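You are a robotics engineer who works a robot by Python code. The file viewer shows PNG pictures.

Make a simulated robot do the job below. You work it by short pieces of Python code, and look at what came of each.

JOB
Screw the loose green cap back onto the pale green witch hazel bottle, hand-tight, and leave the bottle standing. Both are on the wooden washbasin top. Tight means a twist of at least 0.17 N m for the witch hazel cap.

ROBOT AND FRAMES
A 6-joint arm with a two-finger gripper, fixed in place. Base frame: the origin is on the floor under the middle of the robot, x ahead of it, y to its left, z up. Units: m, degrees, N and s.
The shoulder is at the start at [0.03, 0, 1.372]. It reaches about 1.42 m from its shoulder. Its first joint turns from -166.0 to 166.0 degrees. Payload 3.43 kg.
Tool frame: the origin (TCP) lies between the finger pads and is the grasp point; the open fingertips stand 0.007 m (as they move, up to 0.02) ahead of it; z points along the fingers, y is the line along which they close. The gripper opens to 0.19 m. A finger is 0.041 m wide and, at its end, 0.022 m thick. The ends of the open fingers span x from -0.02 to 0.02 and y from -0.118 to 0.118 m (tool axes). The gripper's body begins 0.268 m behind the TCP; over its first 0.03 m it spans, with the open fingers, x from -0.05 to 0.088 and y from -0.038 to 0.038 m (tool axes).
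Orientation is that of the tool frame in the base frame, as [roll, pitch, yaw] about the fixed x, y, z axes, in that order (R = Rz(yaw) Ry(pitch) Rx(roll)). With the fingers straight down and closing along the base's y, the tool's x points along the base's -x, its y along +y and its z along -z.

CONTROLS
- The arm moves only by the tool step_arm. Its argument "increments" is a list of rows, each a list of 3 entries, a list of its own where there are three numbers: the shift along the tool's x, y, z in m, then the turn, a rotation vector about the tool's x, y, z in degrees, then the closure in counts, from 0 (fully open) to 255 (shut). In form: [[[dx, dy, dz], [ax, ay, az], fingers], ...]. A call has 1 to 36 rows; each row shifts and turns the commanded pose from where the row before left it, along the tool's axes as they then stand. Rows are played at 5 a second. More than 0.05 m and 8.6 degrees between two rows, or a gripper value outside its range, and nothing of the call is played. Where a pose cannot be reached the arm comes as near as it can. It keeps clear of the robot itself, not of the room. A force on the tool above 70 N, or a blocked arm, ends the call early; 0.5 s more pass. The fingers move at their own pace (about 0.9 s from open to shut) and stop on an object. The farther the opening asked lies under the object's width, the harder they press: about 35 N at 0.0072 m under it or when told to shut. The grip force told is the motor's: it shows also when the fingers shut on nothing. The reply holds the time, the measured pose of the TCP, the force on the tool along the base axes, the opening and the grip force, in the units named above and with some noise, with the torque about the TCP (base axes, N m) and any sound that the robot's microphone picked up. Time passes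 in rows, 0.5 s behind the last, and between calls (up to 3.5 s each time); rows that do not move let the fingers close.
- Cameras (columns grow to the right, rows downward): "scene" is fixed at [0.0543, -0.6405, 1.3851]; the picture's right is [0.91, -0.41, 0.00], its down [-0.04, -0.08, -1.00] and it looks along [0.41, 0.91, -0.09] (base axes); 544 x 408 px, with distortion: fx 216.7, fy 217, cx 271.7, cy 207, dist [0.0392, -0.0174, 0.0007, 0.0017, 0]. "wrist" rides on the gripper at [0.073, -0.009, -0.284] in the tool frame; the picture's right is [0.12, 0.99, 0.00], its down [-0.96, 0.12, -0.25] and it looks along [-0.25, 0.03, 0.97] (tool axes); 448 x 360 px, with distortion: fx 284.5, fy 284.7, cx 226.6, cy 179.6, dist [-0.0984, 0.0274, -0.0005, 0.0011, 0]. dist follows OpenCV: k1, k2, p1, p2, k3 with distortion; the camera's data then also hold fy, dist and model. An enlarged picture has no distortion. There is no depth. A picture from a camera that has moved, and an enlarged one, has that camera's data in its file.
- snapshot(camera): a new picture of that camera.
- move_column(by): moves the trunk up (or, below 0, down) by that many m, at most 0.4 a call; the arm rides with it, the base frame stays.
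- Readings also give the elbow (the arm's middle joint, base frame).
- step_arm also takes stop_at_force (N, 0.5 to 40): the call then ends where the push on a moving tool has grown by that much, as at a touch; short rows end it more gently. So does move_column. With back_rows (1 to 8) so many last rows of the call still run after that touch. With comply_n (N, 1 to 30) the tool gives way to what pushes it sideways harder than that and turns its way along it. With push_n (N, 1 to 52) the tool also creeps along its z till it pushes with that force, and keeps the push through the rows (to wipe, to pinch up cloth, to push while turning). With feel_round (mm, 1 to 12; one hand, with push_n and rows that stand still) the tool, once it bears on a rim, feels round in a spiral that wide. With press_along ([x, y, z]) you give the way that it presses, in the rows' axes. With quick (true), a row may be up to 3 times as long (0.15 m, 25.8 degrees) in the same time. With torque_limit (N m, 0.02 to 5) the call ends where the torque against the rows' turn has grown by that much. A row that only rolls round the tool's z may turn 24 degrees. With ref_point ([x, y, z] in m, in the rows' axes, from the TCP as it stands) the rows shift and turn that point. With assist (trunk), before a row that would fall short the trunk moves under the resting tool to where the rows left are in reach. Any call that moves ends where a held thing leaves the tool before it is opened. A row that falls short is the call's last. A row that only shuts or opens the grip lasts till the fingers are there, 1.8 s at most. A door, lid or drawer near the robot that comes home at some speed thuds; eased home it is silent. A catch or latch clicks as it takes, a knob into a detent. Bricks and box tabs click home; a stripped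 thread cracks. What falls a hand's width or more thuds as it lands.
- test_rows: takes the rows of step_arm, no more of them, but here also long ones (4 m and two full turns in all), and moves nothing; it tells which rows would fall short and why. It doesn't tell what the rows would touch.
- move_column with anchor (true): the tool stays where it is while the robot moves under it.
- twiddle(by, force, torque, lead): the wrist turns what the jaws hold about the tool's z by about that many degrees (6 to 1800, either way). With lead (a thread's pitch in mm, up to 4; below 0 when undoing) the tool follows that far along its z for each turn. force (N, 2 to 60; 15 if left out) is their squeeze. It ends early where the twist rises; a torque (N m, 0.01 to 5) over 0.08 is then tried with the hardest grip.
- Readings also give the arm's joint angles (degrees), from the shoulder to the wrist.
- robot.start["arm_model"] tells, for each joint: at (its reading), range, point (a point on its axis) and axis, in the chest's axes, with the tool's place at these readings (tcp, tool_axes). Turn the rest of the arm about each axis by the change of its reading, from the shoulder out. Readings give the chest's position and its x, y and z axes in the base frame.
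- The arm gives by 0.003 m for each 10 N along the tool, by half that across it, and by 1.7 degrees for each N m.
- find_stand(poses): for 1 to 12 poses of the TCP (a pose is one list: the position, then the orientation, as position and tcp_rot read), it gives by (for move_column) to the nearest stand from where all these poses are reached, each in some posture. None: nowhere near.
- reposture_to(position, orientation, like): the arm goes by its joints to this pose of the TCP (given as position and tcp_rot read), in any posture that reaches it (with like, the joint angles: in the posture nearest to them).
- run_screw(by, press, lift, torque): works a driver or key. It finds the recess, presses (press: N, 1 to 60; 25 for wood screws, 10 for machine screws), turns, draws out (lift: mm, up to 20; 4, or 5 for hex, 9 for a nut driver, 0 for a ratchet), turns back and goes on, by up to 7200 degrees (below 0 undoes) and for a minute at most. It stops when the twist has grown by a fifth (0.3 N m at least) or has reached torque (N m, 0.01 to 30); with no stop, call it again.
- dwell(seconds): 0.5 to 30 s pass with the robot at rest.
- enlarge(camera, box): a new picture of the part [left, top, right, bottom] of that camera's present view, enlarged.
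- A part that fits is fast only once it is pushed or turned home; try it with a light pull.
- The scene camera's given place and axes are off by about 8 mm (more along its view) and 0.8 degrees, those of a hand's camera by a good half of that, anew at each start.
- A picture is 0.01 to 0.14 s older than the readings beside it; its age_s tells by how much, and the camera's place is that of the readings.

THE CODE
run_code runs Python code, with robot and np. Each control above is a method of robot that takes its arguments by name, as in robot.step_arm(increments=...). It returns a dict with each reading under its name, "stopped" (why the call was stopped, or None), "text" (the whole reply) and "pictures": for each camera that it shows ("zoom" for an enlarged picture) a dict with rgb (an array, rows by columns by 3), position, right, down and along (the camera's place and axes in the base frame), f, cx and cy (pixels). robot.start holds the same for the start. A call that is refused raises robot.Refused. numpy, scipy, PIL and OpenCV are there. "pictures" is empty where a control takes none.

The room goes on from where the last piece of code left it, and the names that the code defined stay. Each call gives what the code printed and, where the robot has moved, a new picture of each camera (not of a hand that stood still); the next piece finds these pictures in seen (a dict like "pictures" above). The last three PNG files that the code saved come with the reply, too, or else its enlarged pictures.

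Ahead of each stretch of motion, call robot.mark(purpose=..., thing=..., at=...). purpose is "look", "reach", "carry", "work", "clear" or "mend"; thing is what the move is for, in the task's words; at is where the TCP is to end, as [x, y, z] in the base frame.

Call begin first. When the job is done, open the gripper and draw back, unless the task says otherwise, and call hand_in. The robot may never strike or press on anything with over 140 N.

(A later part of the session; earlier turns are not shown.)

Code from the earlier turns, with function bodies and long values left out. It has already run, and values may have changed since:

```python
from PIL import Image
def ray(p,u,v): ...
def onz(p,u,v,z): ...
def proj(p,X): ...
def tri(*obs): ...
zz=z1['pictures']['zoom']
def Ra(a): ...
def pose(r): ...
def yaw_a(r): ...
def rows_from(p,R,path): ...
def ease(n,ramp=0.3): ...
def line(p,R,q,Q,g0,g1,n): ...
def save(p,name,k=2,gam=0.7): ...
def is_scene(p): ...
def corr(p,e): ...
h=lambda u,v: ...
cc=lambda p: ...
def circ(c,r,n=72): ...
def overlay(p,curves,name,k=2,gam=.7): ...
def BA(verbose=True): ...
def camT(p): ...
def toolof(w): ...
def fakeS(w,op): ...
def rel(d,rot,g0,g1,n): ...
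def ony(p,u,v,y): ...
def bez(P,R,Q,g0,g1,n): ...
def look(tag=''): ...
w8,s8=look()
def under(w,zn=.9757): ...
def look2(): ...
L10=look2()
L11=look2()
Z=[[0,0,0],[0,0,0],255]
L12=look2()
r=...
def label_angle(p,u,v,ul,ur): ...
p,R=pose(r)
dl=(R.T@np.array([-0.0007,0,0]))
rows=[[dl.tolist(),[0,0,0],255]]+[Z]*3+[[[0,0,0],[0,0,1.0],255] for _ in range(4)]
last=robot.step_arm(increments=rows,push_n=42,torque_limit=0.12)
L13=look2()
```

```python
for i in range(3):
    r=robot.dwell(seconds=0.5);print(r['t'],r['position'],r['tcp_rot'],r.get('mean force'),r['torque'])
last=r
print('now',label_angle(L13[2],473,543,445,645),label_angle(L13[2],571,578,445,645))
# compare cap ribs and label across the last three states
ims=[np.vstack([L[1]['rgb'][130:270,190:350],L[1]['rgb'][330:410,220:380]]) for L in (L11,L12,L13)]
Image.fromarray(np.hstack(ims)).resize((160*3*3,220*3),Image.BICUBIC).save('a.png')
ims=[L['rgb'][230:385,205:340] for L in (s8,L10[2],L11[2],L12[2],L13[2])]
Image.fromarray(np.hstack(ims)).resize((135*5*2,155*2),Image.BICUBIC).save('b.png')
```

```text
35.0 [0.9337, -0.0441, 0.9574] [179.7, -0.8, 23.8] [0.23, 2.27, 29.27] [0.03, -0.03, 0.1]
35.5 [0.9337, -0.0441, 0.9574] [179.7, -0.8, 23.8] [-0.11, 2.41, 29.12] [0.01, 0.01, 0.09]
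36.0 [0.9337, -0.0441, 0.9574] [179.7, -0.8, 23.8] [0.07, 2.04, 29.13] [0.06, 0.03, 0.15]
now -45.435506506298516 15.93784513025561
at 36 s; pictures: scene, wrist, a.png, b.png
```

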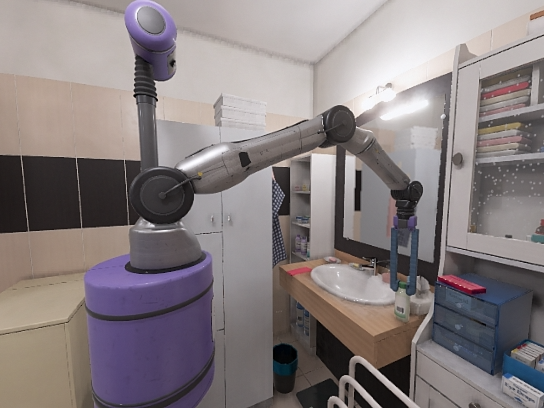

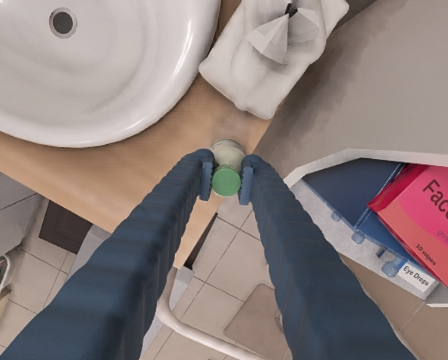

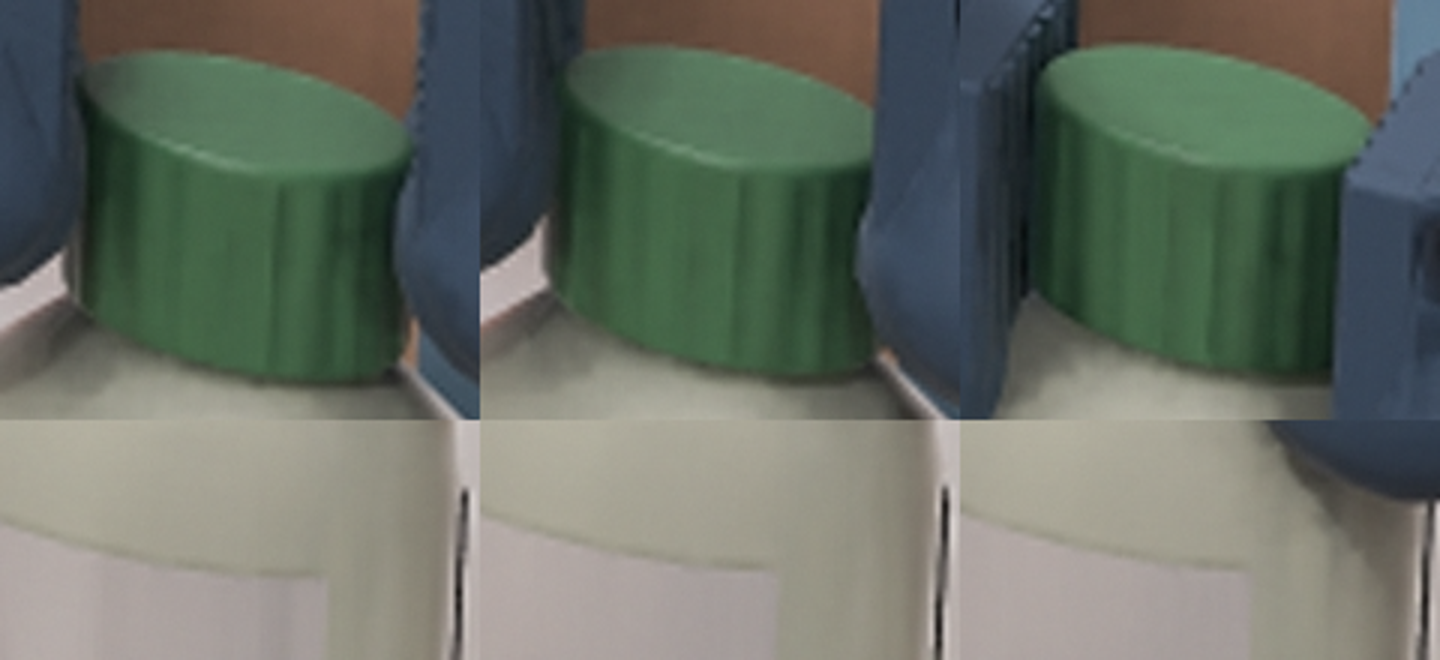

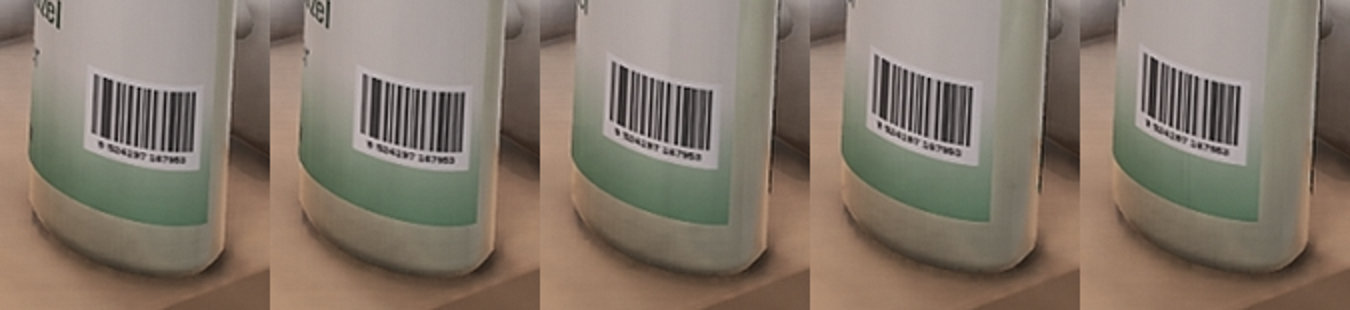

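```python
robot.mark(purpose='mend',thing='green cap',at=[0.933,-0.044,0.984])
rows=[[[0,0,-0.003],[0,0,0],255] for _ in range(3)]+[[[0,0,0],[0,0,0],185]]+rel([0,0,-0.026],[0,0,-12],185,195,4)
last=robot.step_arm(increments=rows);print(last['text'])
S14=last
L14=look2()
```

```text
t: 38.3
position: [0.933, -0.0434, 0.9793]
tcp_rot: [179.7, -0.2, 35.7]
wrist_force: [-0.1, -0.6, -0.5]
torque: [0.01, -0.03, -0.03]
opening: 0.0452
grasp_force: 0.0
joint angles: [2.8, 61.3, 0.0, 63.6, -0.1, 54.7, 141.5]
elbow: [0.5474, -0.0269, 1.6063]
joints allow a turn about the tool's z of: [30.0, -310.0]
trunk travel left (down, up): [-0.349, 0.091]
chest position: [0.0005, 0.0013, 1.3698]
chest axes: [[1.0, 0.0, -0.0011], [0.0, 1.0, -0.0001], [0.0011, 0.0001, 1.0]]
cap bottom [ 0.9318 -0.0416  0.9557]
at 38 s; pictures: scene, wrist, a.png, b.png, c.png
```

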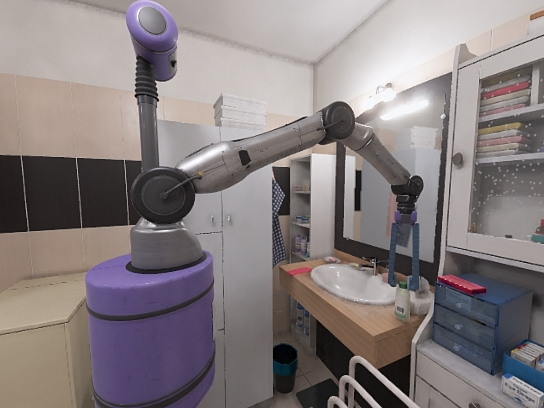

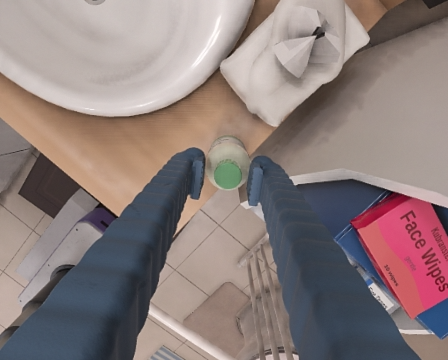

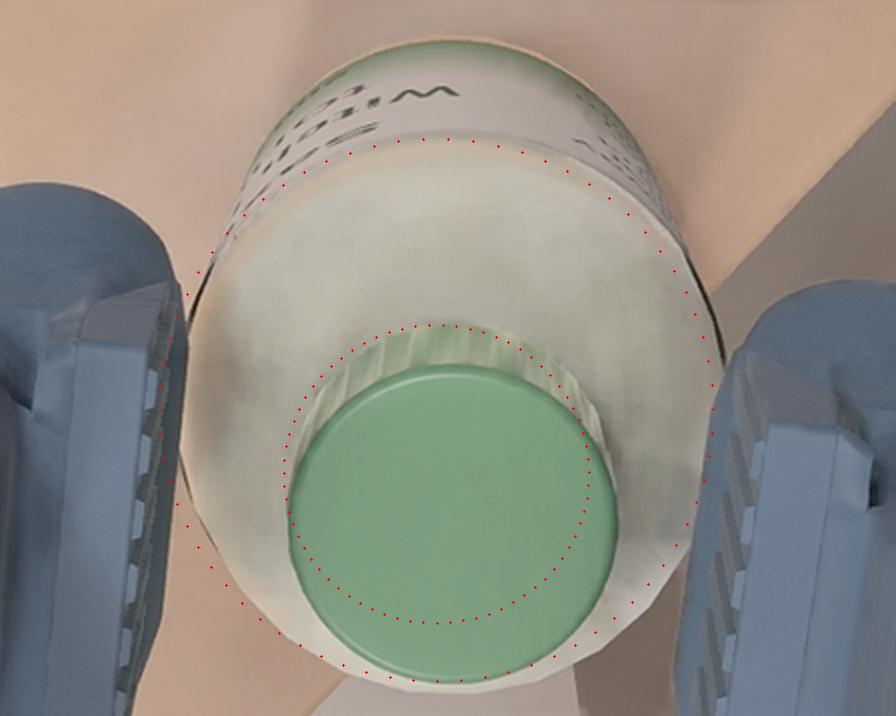

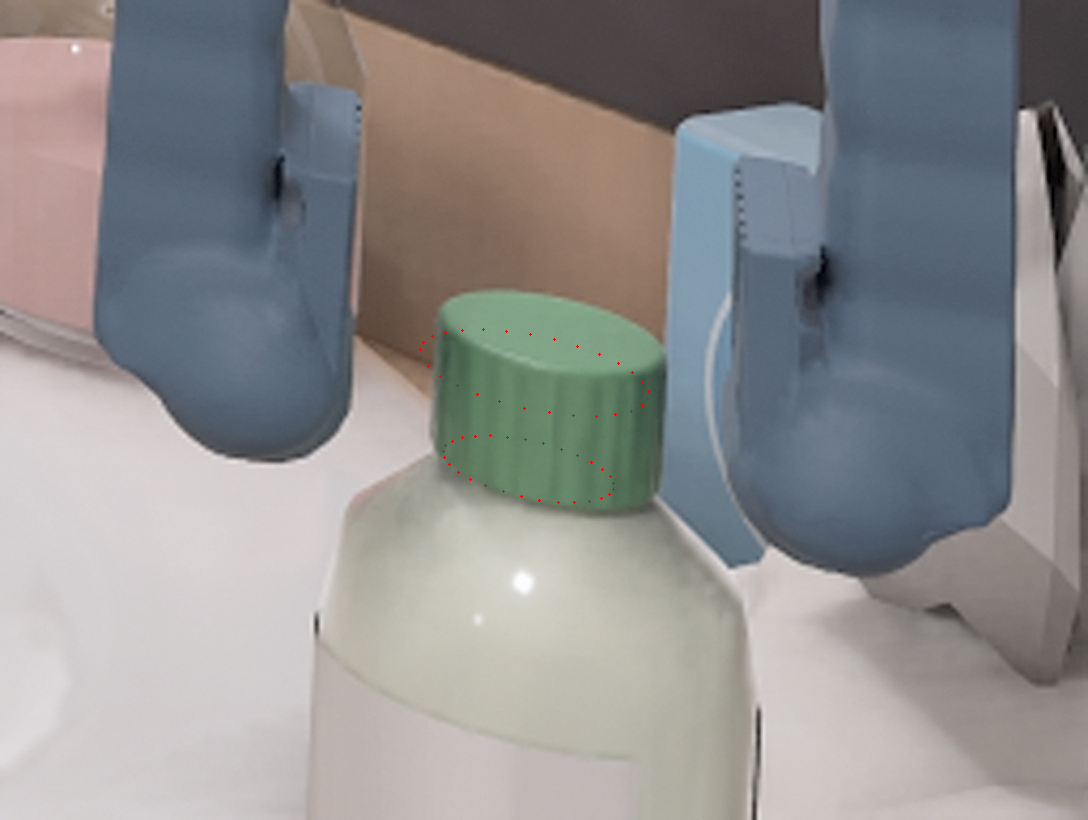

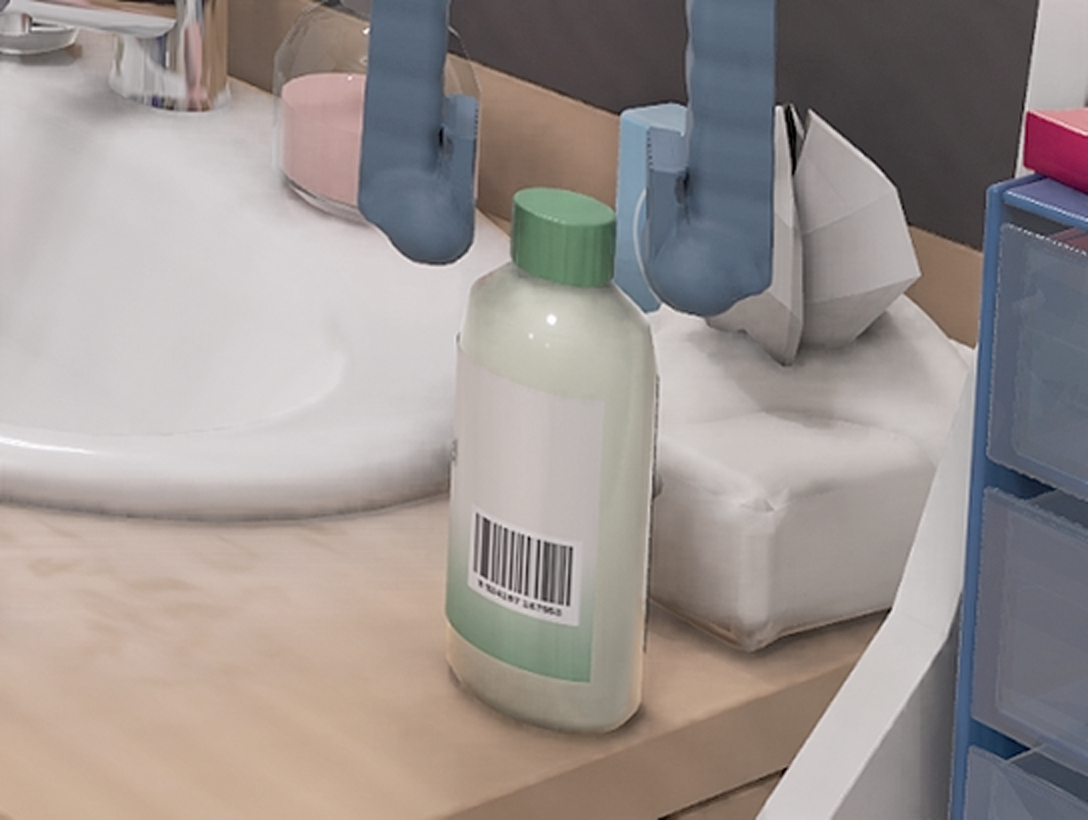

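```python
w=L14[0];P,R=toolof(w)
ct=onz(cc(w),*h(453,524),0.9793);d=R.T@(ct-P);print(ct,d)
robot.mark(purpose='work',thing='green cap',at=[0.9345,-0.044,0.983])
rows=[[[d[0]+0.0004,d[1],-0.004],[0,0,0],208],Z]
r=robot.step_arm(increments=rows);print(r['position'],r['wrist_force'],r['torque'],r['opening'])
last=robot.step_arm(increments=[Z]*5,push_n=24);print(last['text'])
S15=last
L15=look2()
```

```text
[ 0.9337 -0.0419  0.9793] [ 0.0008  0.0016 -0.0015]
[0.9339, -0.0455, 0.9824] [0.3, -0.2, 0.6] [0.03, -0.03, -0.02] 0.0272
t: 41.1
position: [0.9343, -0.0459, 0.9808]
tcp_rot: [179.6, -0.3, 35.6]
wrist_force: [-4.5, -1.6, 25.9]
mean force: [-2.89, -0.7, 14.62]
torque: [0.05, 0.07, -0.05]
opening: 0.0272
grasp_force: 34.7
joint angles: [2.9, 61.7, 0.0, 62.6, -0.1, 55.3, 141.6]
elbow: [0.5545, -0.0281, 1.602]
joints allow a turn about the tool's z of: [30.0, -310.0]
trunk travel left (down, up): [-0.349, 0.091]
chest position: [-0.0007, -0.0003, 1.3709]
chest axes: [[1.0, 0.0, 0.0006], [0.0, 1.0, 0.0], [-0.0006, 0.0, 1.0]]
cap bottom [ 0.9332 -0.0425  0.9589]
at 41 s; pictures: scene, wrist, a.png, b.png, c.png
```

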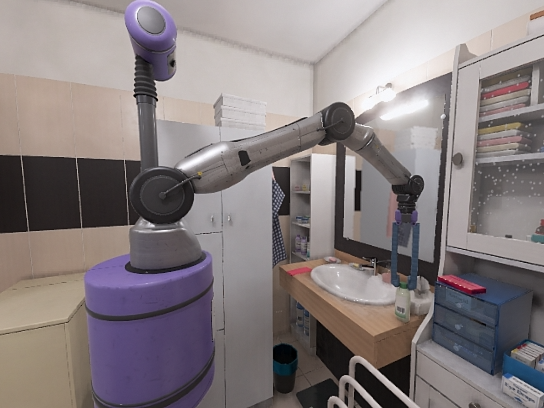

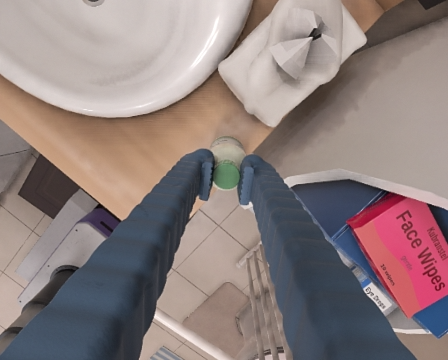

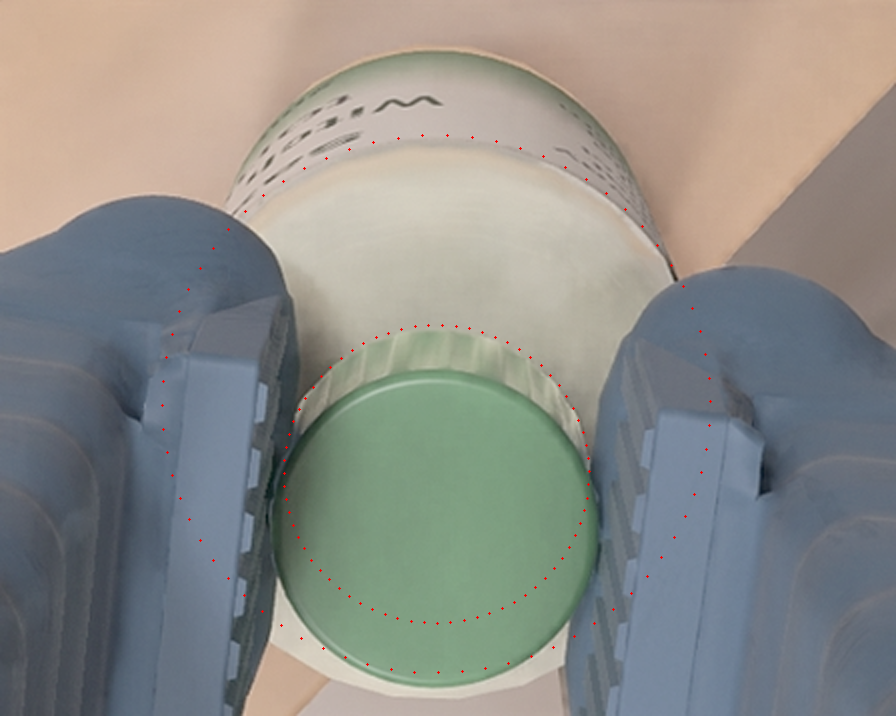

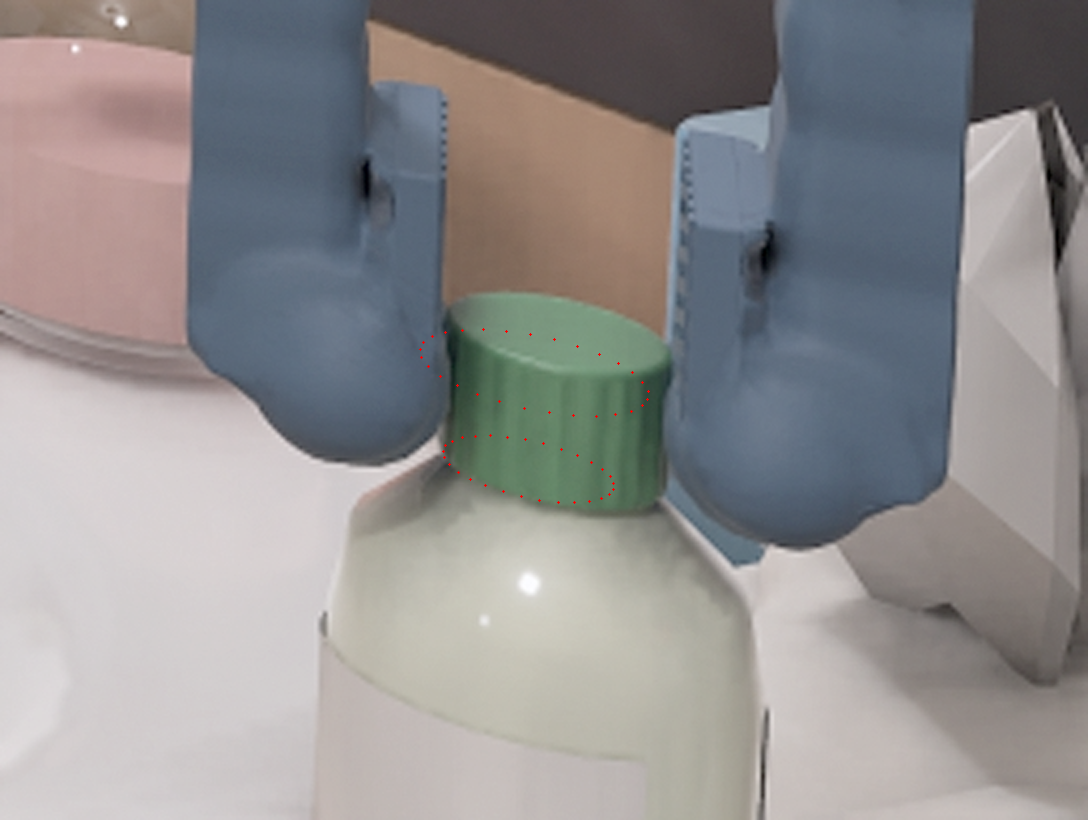

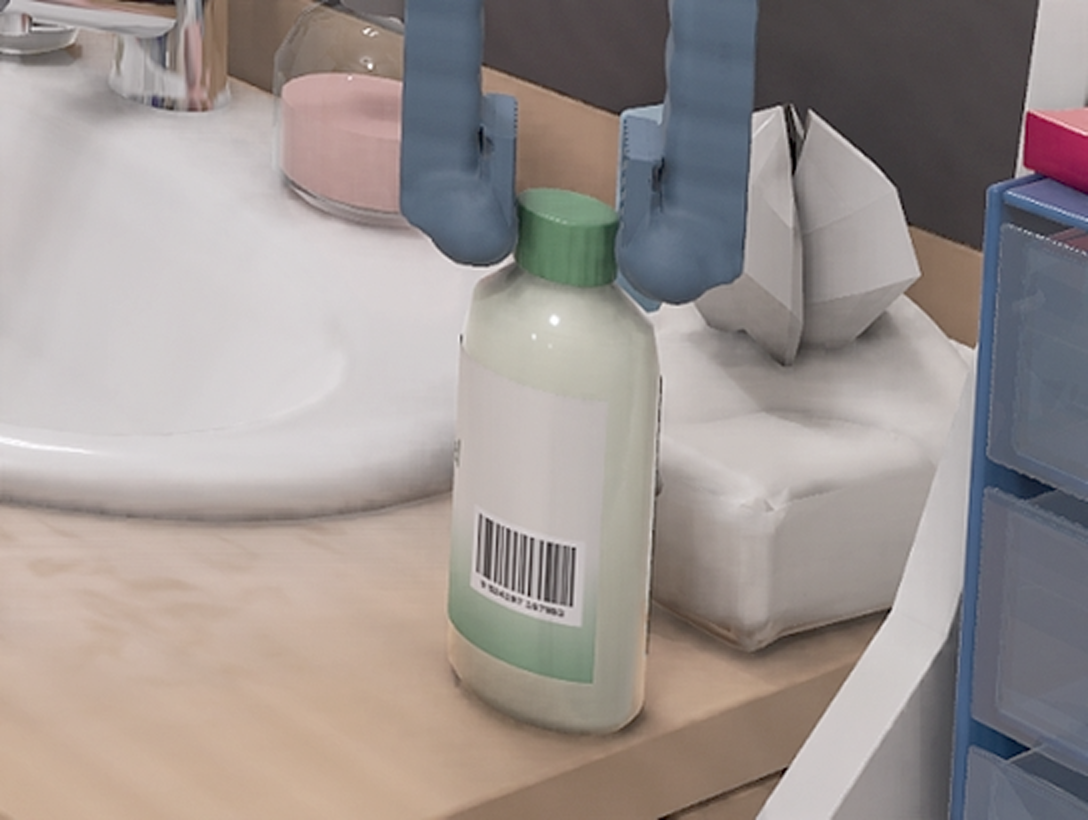

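```python
p,R=pose(last)
dl=R.T@np.array([-0.0018,-0.0002,0]);dl[2]=0
last=robot.step_arm(increments=[[dl.tolist(),[0,0,0.3],255]]+[Z]*3);print(last['text'])
```

```text
t: 42.0
position: [0.9338, -0.0461, 0.9807]
tcp_rot: [179.5, -0.5, 35.6]
wrist_force: [-0.2, -0.3, 24.4]
mean force: [0.0, -0.94, 24.26]
torque: [0.01, 0.0, -0.02]
opening: 0.0272
grasp_force: 34.5
joint angles: [2.9, 61.4, 0.0, 63.4, -0.1, 54.6, 141.5]
elbow: [0.5529, -0.0233, 1.607]
joints allow a turn about the tool's z of: [30.0, -310.0]
trunk travel left (down, up): [-0.349, 0.091]
chest position: [-0.0004, -0.0003, 1.3708]
chest axes: [[1.0, 0.0, 0.0004], [0.0, 1.0, -0.0001], [-0.0004, 0.0001, 1.0]]
at 42 s; pictures: scene, wrist
```

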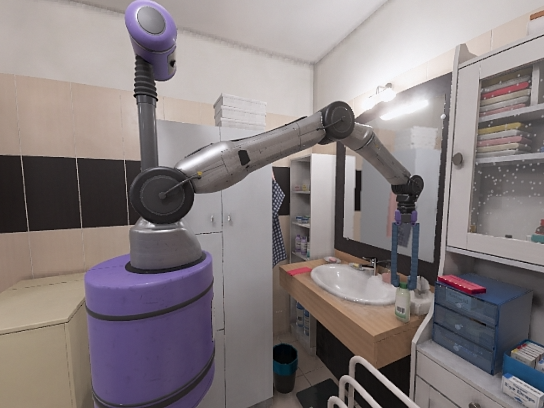

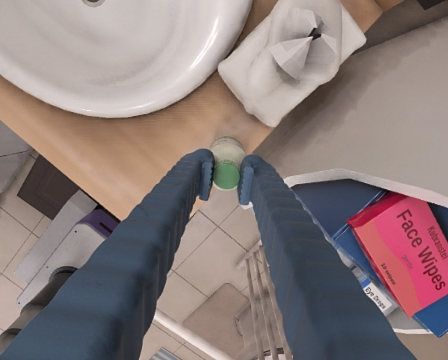

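```python
last=robot.step_arm(increments=[[[0,0,0],[0,0,1.25],255] for _ in range(4)],push_n=26,torque_limit=0.21);print(last['text'])
S16=last
L16=look2()
```

```text
t: 43.1
position: [0.9332, -0.0462, 0.9761]
tcp_rot: [179.5, -0.8, 30.6]
wrist_force: [0.8, 0.2, 20.7]
torque: [0.06, -0.02, -0.05]
opening: 0.0259
grasp_force: 31.0
joint angles: [2.9, 61.4, 0.0, 63.9, 0.0, 53.8, 146.6]
elbow: [0.5539, -0.024, 1.6061]
joints allow a turn about the tool's z of: [20.0, -320.0]
trunk travel left (down, up): [-0.349, 0.091]
chest position: [-0.0006, -0.0006, 1.3708]
chest axes: [[1.0, 0.0, 0.0006], [0.0, 1.0, 0.0002], [-0.0006, -0.0002, 1.0]]
cap bottom [ 0.9324 -0.0426  0.9551]
at 43 s; pictures: scene, wrist, a.png, b.png, c.png
```

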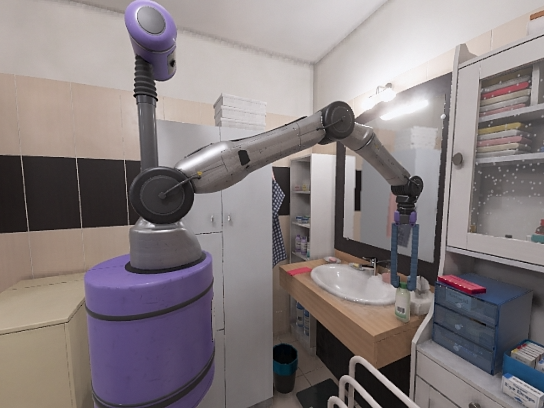

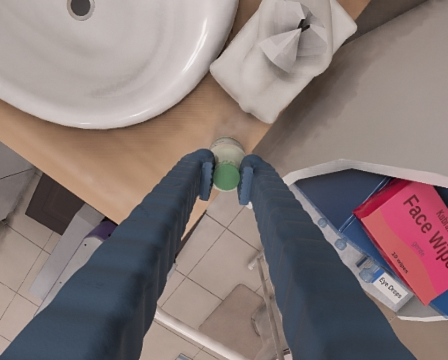

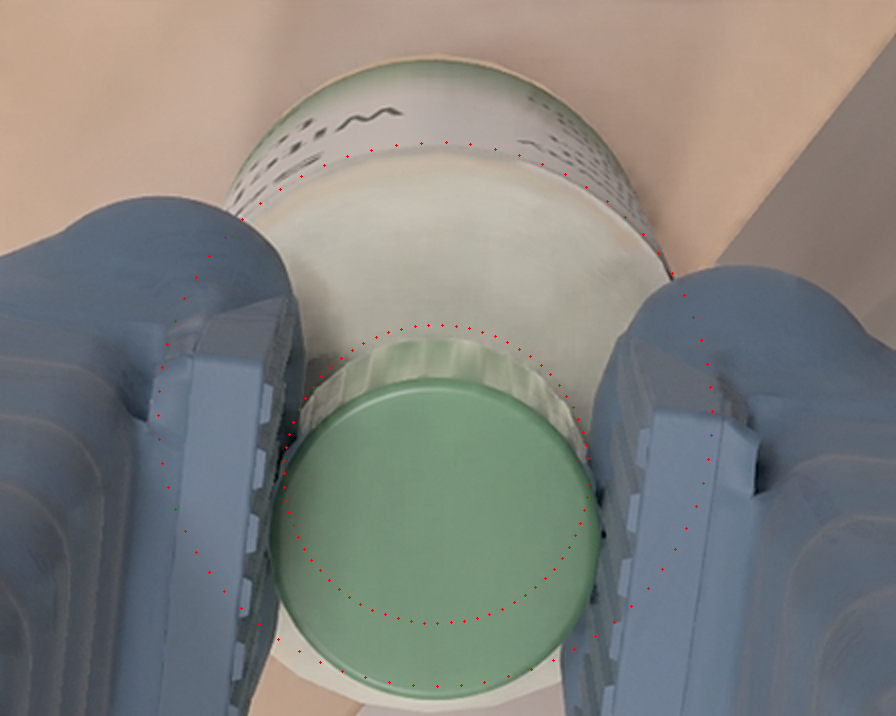

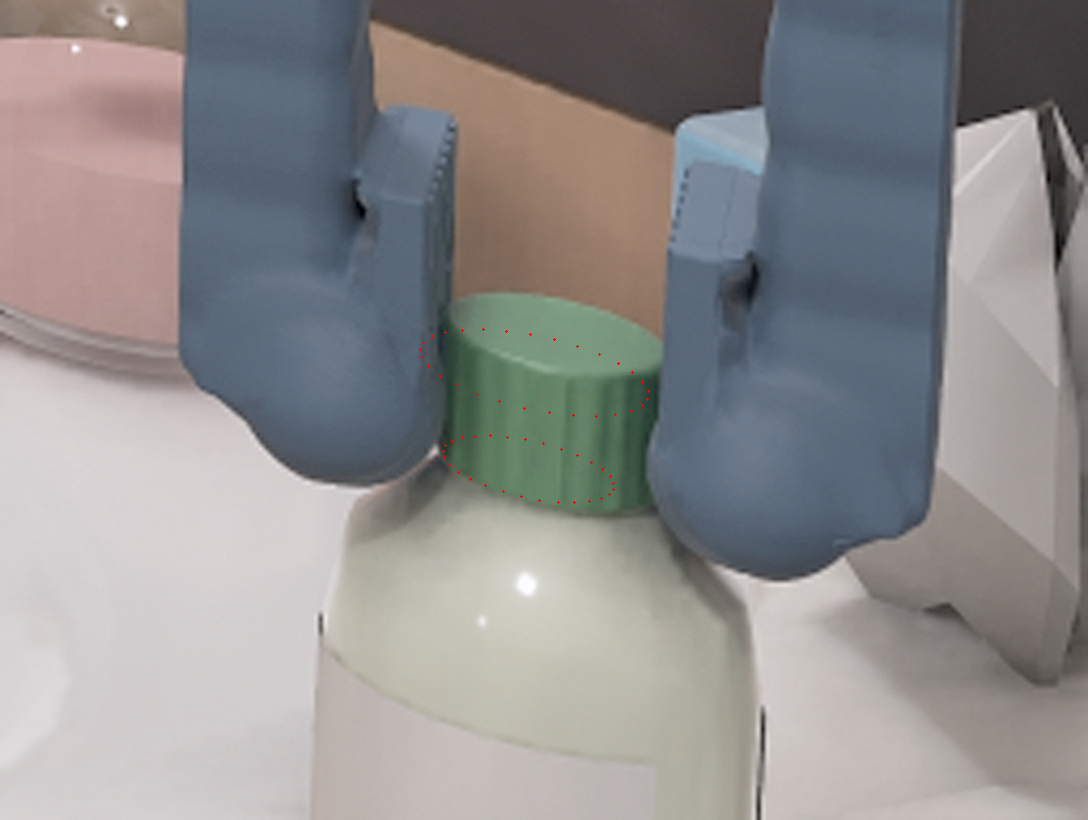

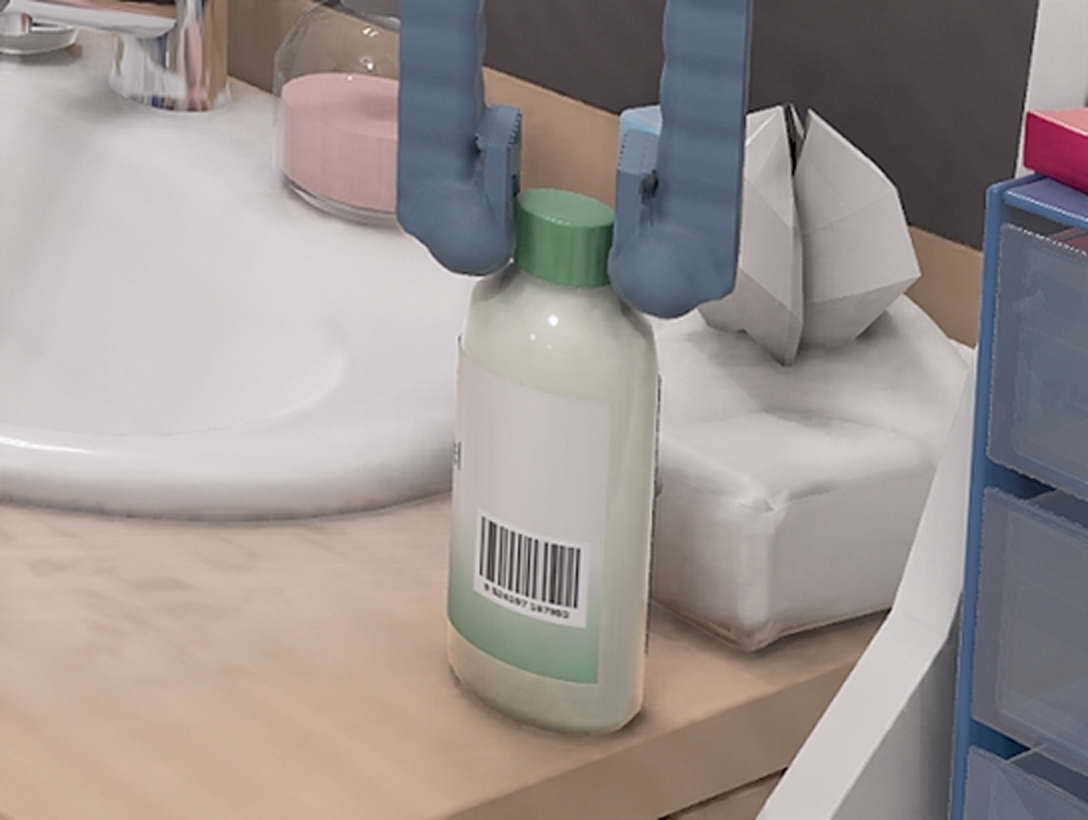

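```python
last=robot.step_arm(increments=[[[0,0,0.0012],[0,0,0.4],255]]*2+[Z]*3);print(last['text'])
r=robot.dwell(seconds=0.5);print(r['position'],r.get('mean force'),r['torque'],r['grasp_force'])
```

```text
t: 44.2
position: [0.9332, -0.0456, 0.9743]
tcp_rot: [179.8, -0.7, 29.9]
wrist_force: [0.5, 0.7, 21.1]
mean force: [0.78, 1.12, 21.51]
torque: [0.03, 0.0, -0.07]
opening: 0.0259
grasp_force: 30.8
joint angles: [3.0, 61.6, 0.0, 63.6, 0.2, 54.0, 147.0]
elbow: [0.55, -0.0254, 1.6024]
joints allow a turn about the tool's z of: [20.0, -320.0]
trunk travel left (down, up): [-0.349, 0.091]
chest position: [-0.0008, -0.0007, 1.3697]
chest axes: [[1.0, 0.0, 0.0001], [0.0, 1.0, -0.0001], [-0.0001, 0.0001, 1.0]]
[0.9332, -0.0457, 0.9743] [0.88, 0.89, 21.07] [0.01, -0.02, -0.05] 30.7
at 45 s; pictures: scene, wrist
```

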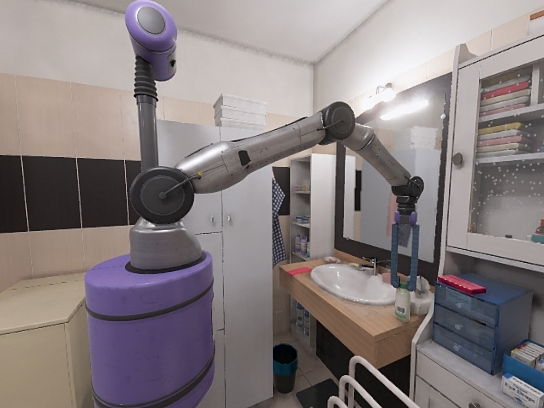

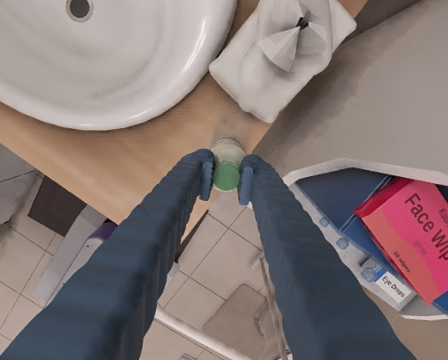

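```python
robot.mark(purpose='mend',thing='green cap',at=[0.934,-0.046,0.983])
p,R=pose(r)
dl=R.T@np.array([0.0018,0,0]);dl[2]=0
rows=[[(dl/2+[0,0,-0.0047]).tolist(),[0,0,0],255]]*2+[[[0,0,0],[0,0,0],205],[[0,0,-0.005],[0,0,0],205],[[0,0,-0.0045],[0,0,0],205],[[0,0,0],[0,0,0],210],Z]
r=robot.step_arm(increments=rows);print(r['position'],r['tcp_rot'],r['wrist_force'],r['torque'],r['opening'],r['grasp_force'])
robot.mark(purpose='work',thing='green cap',at=[0.934,-0.046,0.982])
rows=[[(-dl/4+[0,0,0.0026]).tolist(),[0,0,0],255]]*4+[Z]*3
last=robot.step_arm(increments=rows);print(last['text'])
L17=look2()
```

```text
[0.9342, -0.0457, 0.9835] [179.8, -0.3, 29.6] [-0.8, -2.0, 2.2] [-0.05, 0.04, 0.0] 0.0259 34.9
t: 48.9
position: [0.9339, -0.0462, 0.9833]
tcp_rot: [179.5, -0.6, 29.6]
wrist_force: [1.8, -1.0, 22.5]
mean force: [1.62, -0.8, 23.4]
torque: [0.05, 0.0, 0.02]
opening: 0.0259
grasp_force: 34.8
joint angles: [2.9, 61.1, 0.0, 63.8, 0.0, 54.4, 147.6]
elbow: [0.5511, -0.0267, 1.6068]
joints allow a turn about the tool's z of: [20.0, -320.0]
trunk travel left (down, up): [-0.349, 0.091]
chest position: [0.0004, 0.0003, 1.3695]
chest axes: [[1.0, 0.0, 0.0002], [0.0, 1.0, 0.0], [-0.0002, 0.0, 1.0]]
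cap bottom [ 0.9333 -0.0435  0.9604]
at 49 s; pictures: scene, wrist, a.png, b.png, c.png
```

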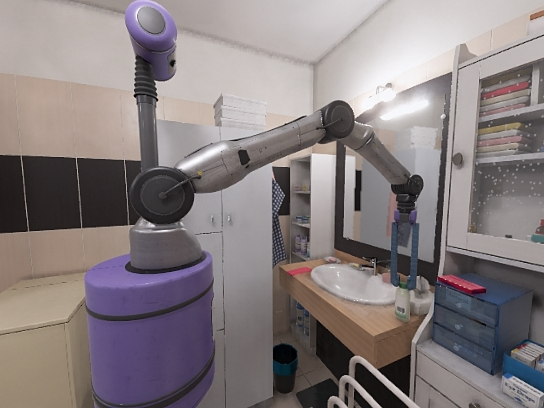

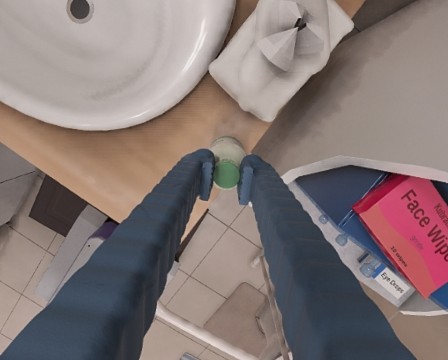

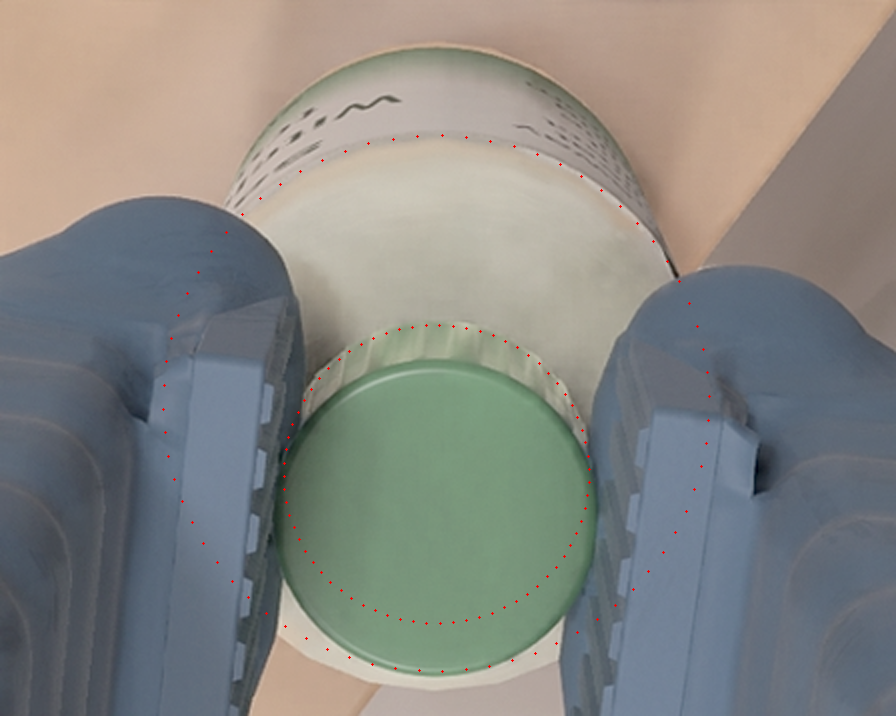

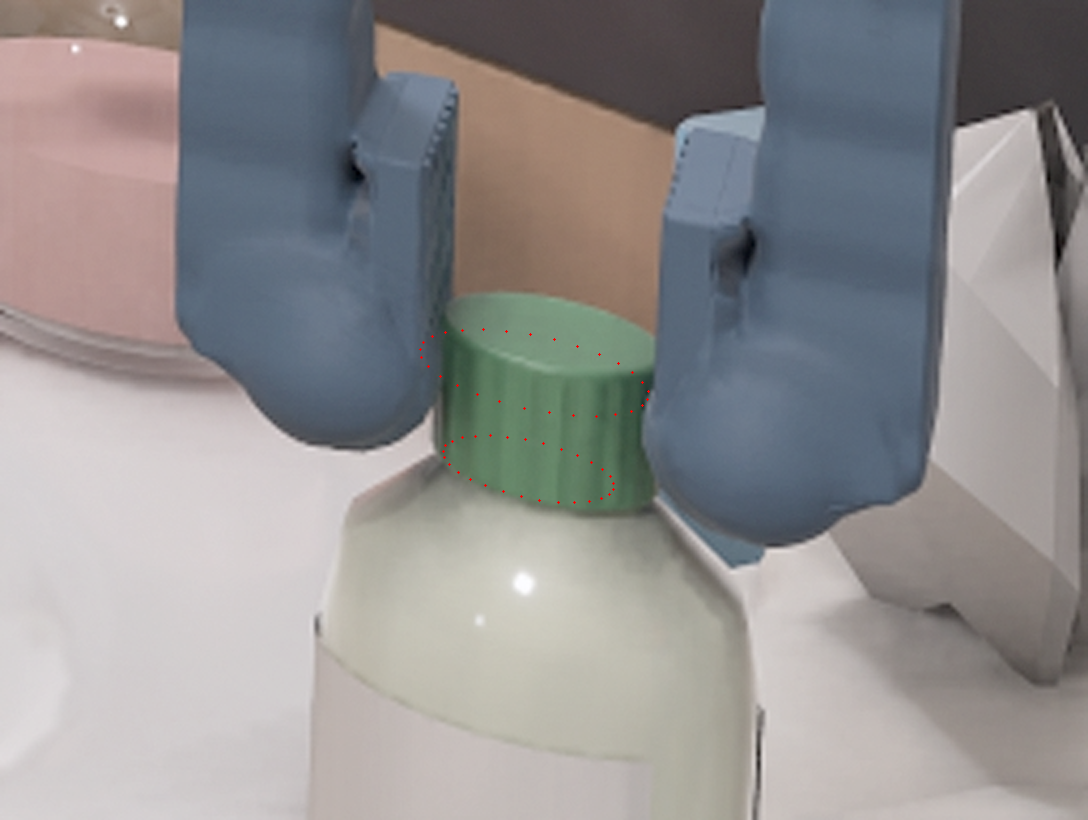

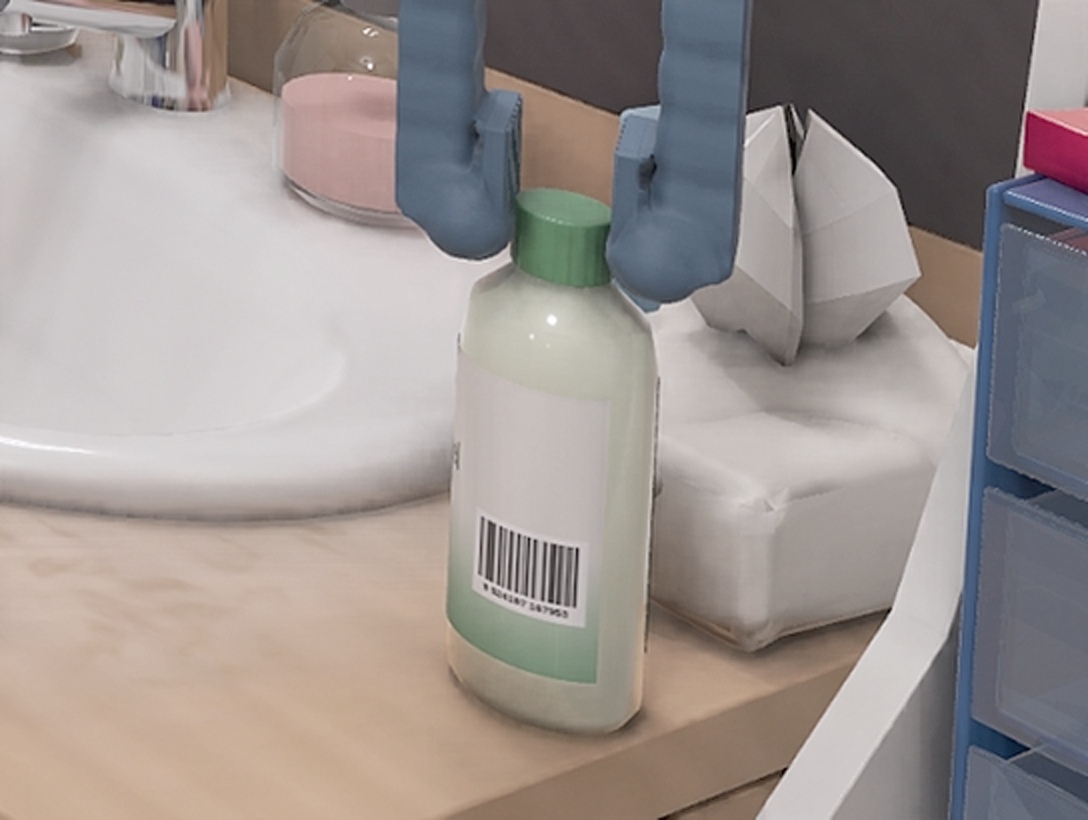

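```python
rows=[[(dl*0.12+[0,0,0.0018]).tolist(),[0,0,0],255],Z]+[[[0,0,0],[0,0,1.0],255] for _ in range(5)]
last=robot.step_arm(increments=rows,torque_limit=0.2);print(last['text'])
L18=look2()
```

```text
t: 50.2
position: [0.9343, -0.0457, 0.9818]
tcp_rot: [179.6, -0.9, 28.8]
wrist_force: [1.3, 0.5, 1.7]
torque: [0.01, -0.1, -0.03]
opening: 0.0259
grasp_force: 34.9
joint angles: [3.0, 60.9, 0.0, 64.1, 0.2, 53.9, 148.2]
elbow: [0.5477, -0.0282, 1.6103]
joints allow a turn about the tool's z of: [20.0, -320.0]
trunk travel left (down, up): [-0.349, 0.091]
chest position: [0.0009, 0.0002, 1.3693]
chest axes: [[1.0, 0.0, -0.0008], [0.0, 1.0, 0.0], [0.0008, 0.0, 1.0]]
stopped in row 5: the torque grew by the amount asked; the commanded pose is now the measured one
cap bottom [ 0.9341 -0.0434  0.96  ]
at 50 s; pictures: scene, wrist, a.png, b.png, c.png
```

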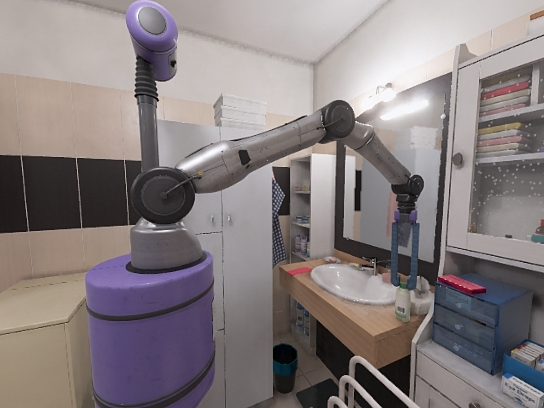

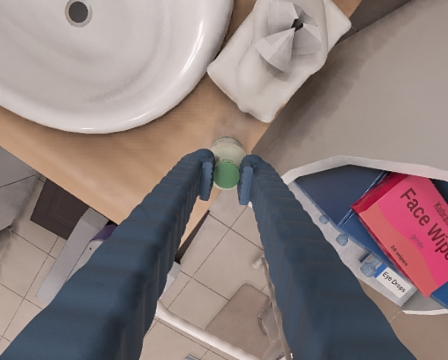

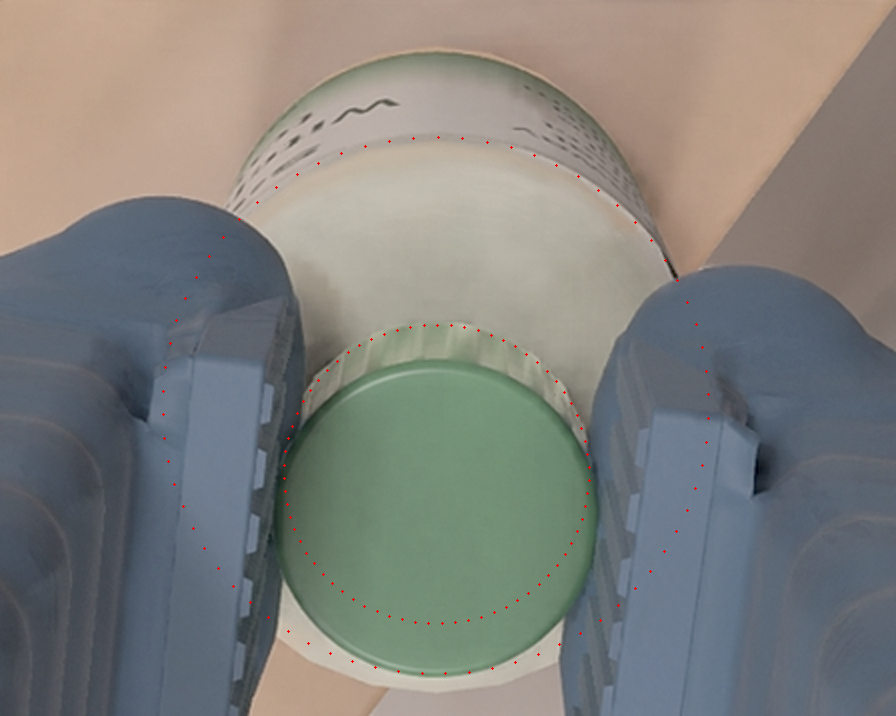

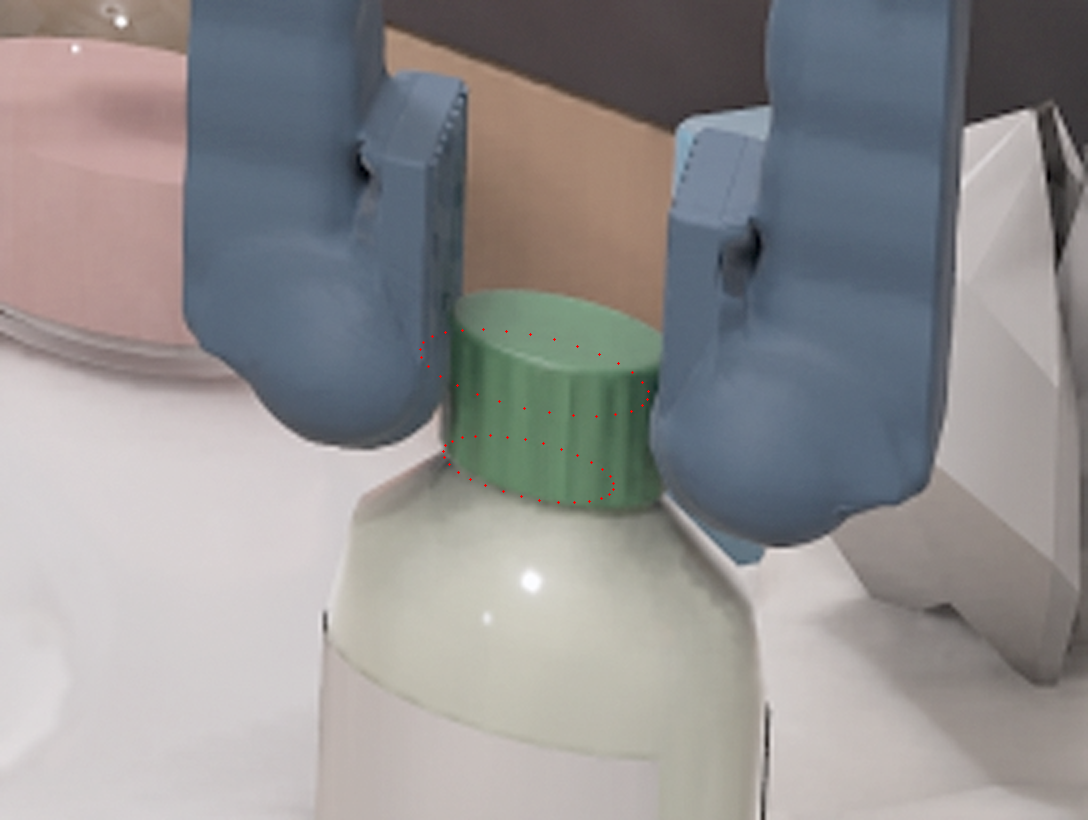

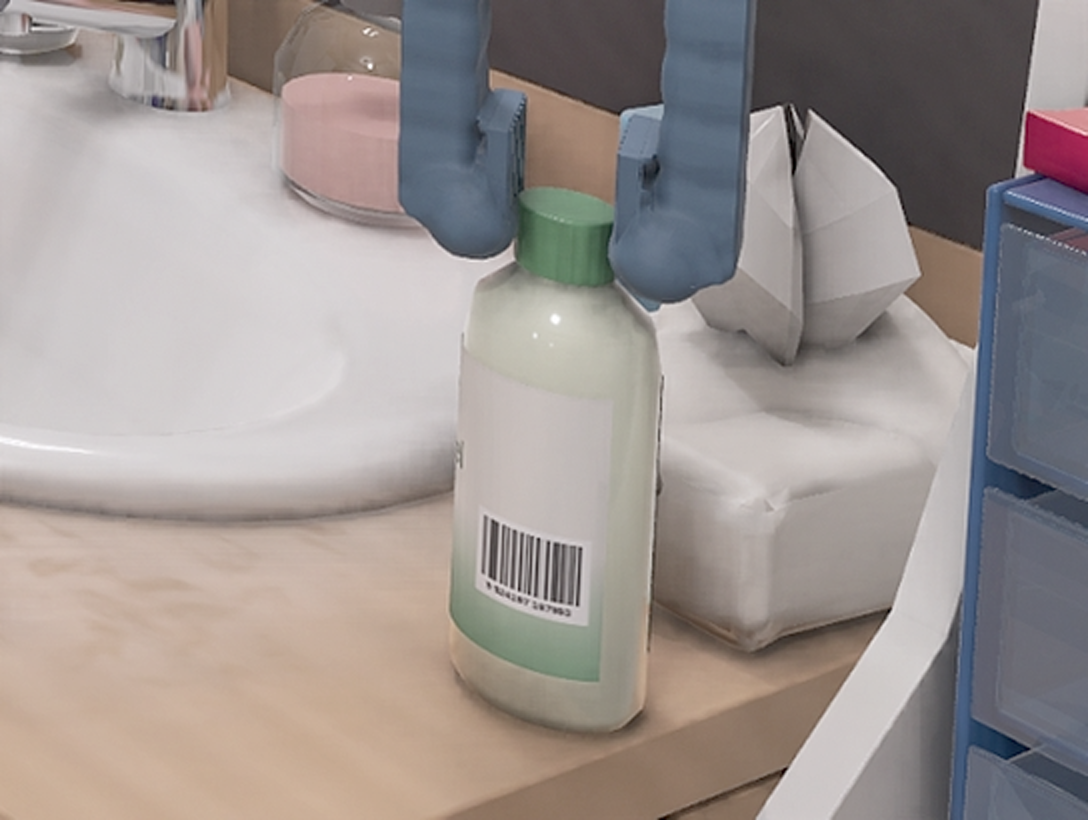

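```python
robot.mark(purpose='clear',thing='witch hazel bottle',at=[0.80,0.02,1.13])
p,R=pose(last)
path=bez([p,p+[0,0,0.10],[0.89,-0.025,1.13],[0.80,0.02,1.13]],R,R,160,160,10)
gs=[160,160,160,160,150,120,80,40,0,0]
path=[(q,Q,g) for (q,Q,_),g in zip(path,gs)]
rows=[[[0,0,0],[0,0,0],175]]+rows_from(p,R,path)
print(robot.test_rows(increments=rows)['text'])
last=robot.step_arm(increments=rows);print(last['text'])
f1=robot.enlarge(camera='scene',box=[340,250,460,340])['pictures']['zoom']
f2=robot.enlarge(camera='scene',box=[385,272,421,299])['pictures']['zoom']
Image.fromarray(np.hstack([zz['rgb'],f1['rgb']])).save('a.png');save(f2,'b.png')
```

```text
every row is in reach
t: 53.1
position: [0.8028, 0.0213, 1.1287]
tcp_rot: [180.0, -0.7, 28.6]
wrist_force: [0.9, 0.6, 0.0]
torque: [0.02, 0.02, -0.02]
opening: 0.1897
grasp_force: 0.1
joint angles: [-1.4, 40.1, 0.0, 88.2, 0.4, 50.9, 152.5]
elbow: [0.4321, 0.008, 1.7753]
joints allow a turn about the tool's z of: [20.0, -320.0]
trunk travel left (down, up): [-0.349, 0.091]
chest position: [0.0011, 0.0, 1.3695]
chest axes: [[1.0, 0.0, -0.001], [0.0, 1.0, 0.0001], [0.001, -0.0001, 1.0]]
at 53 s; pictures: scene, wrist, a.png, b.png
```

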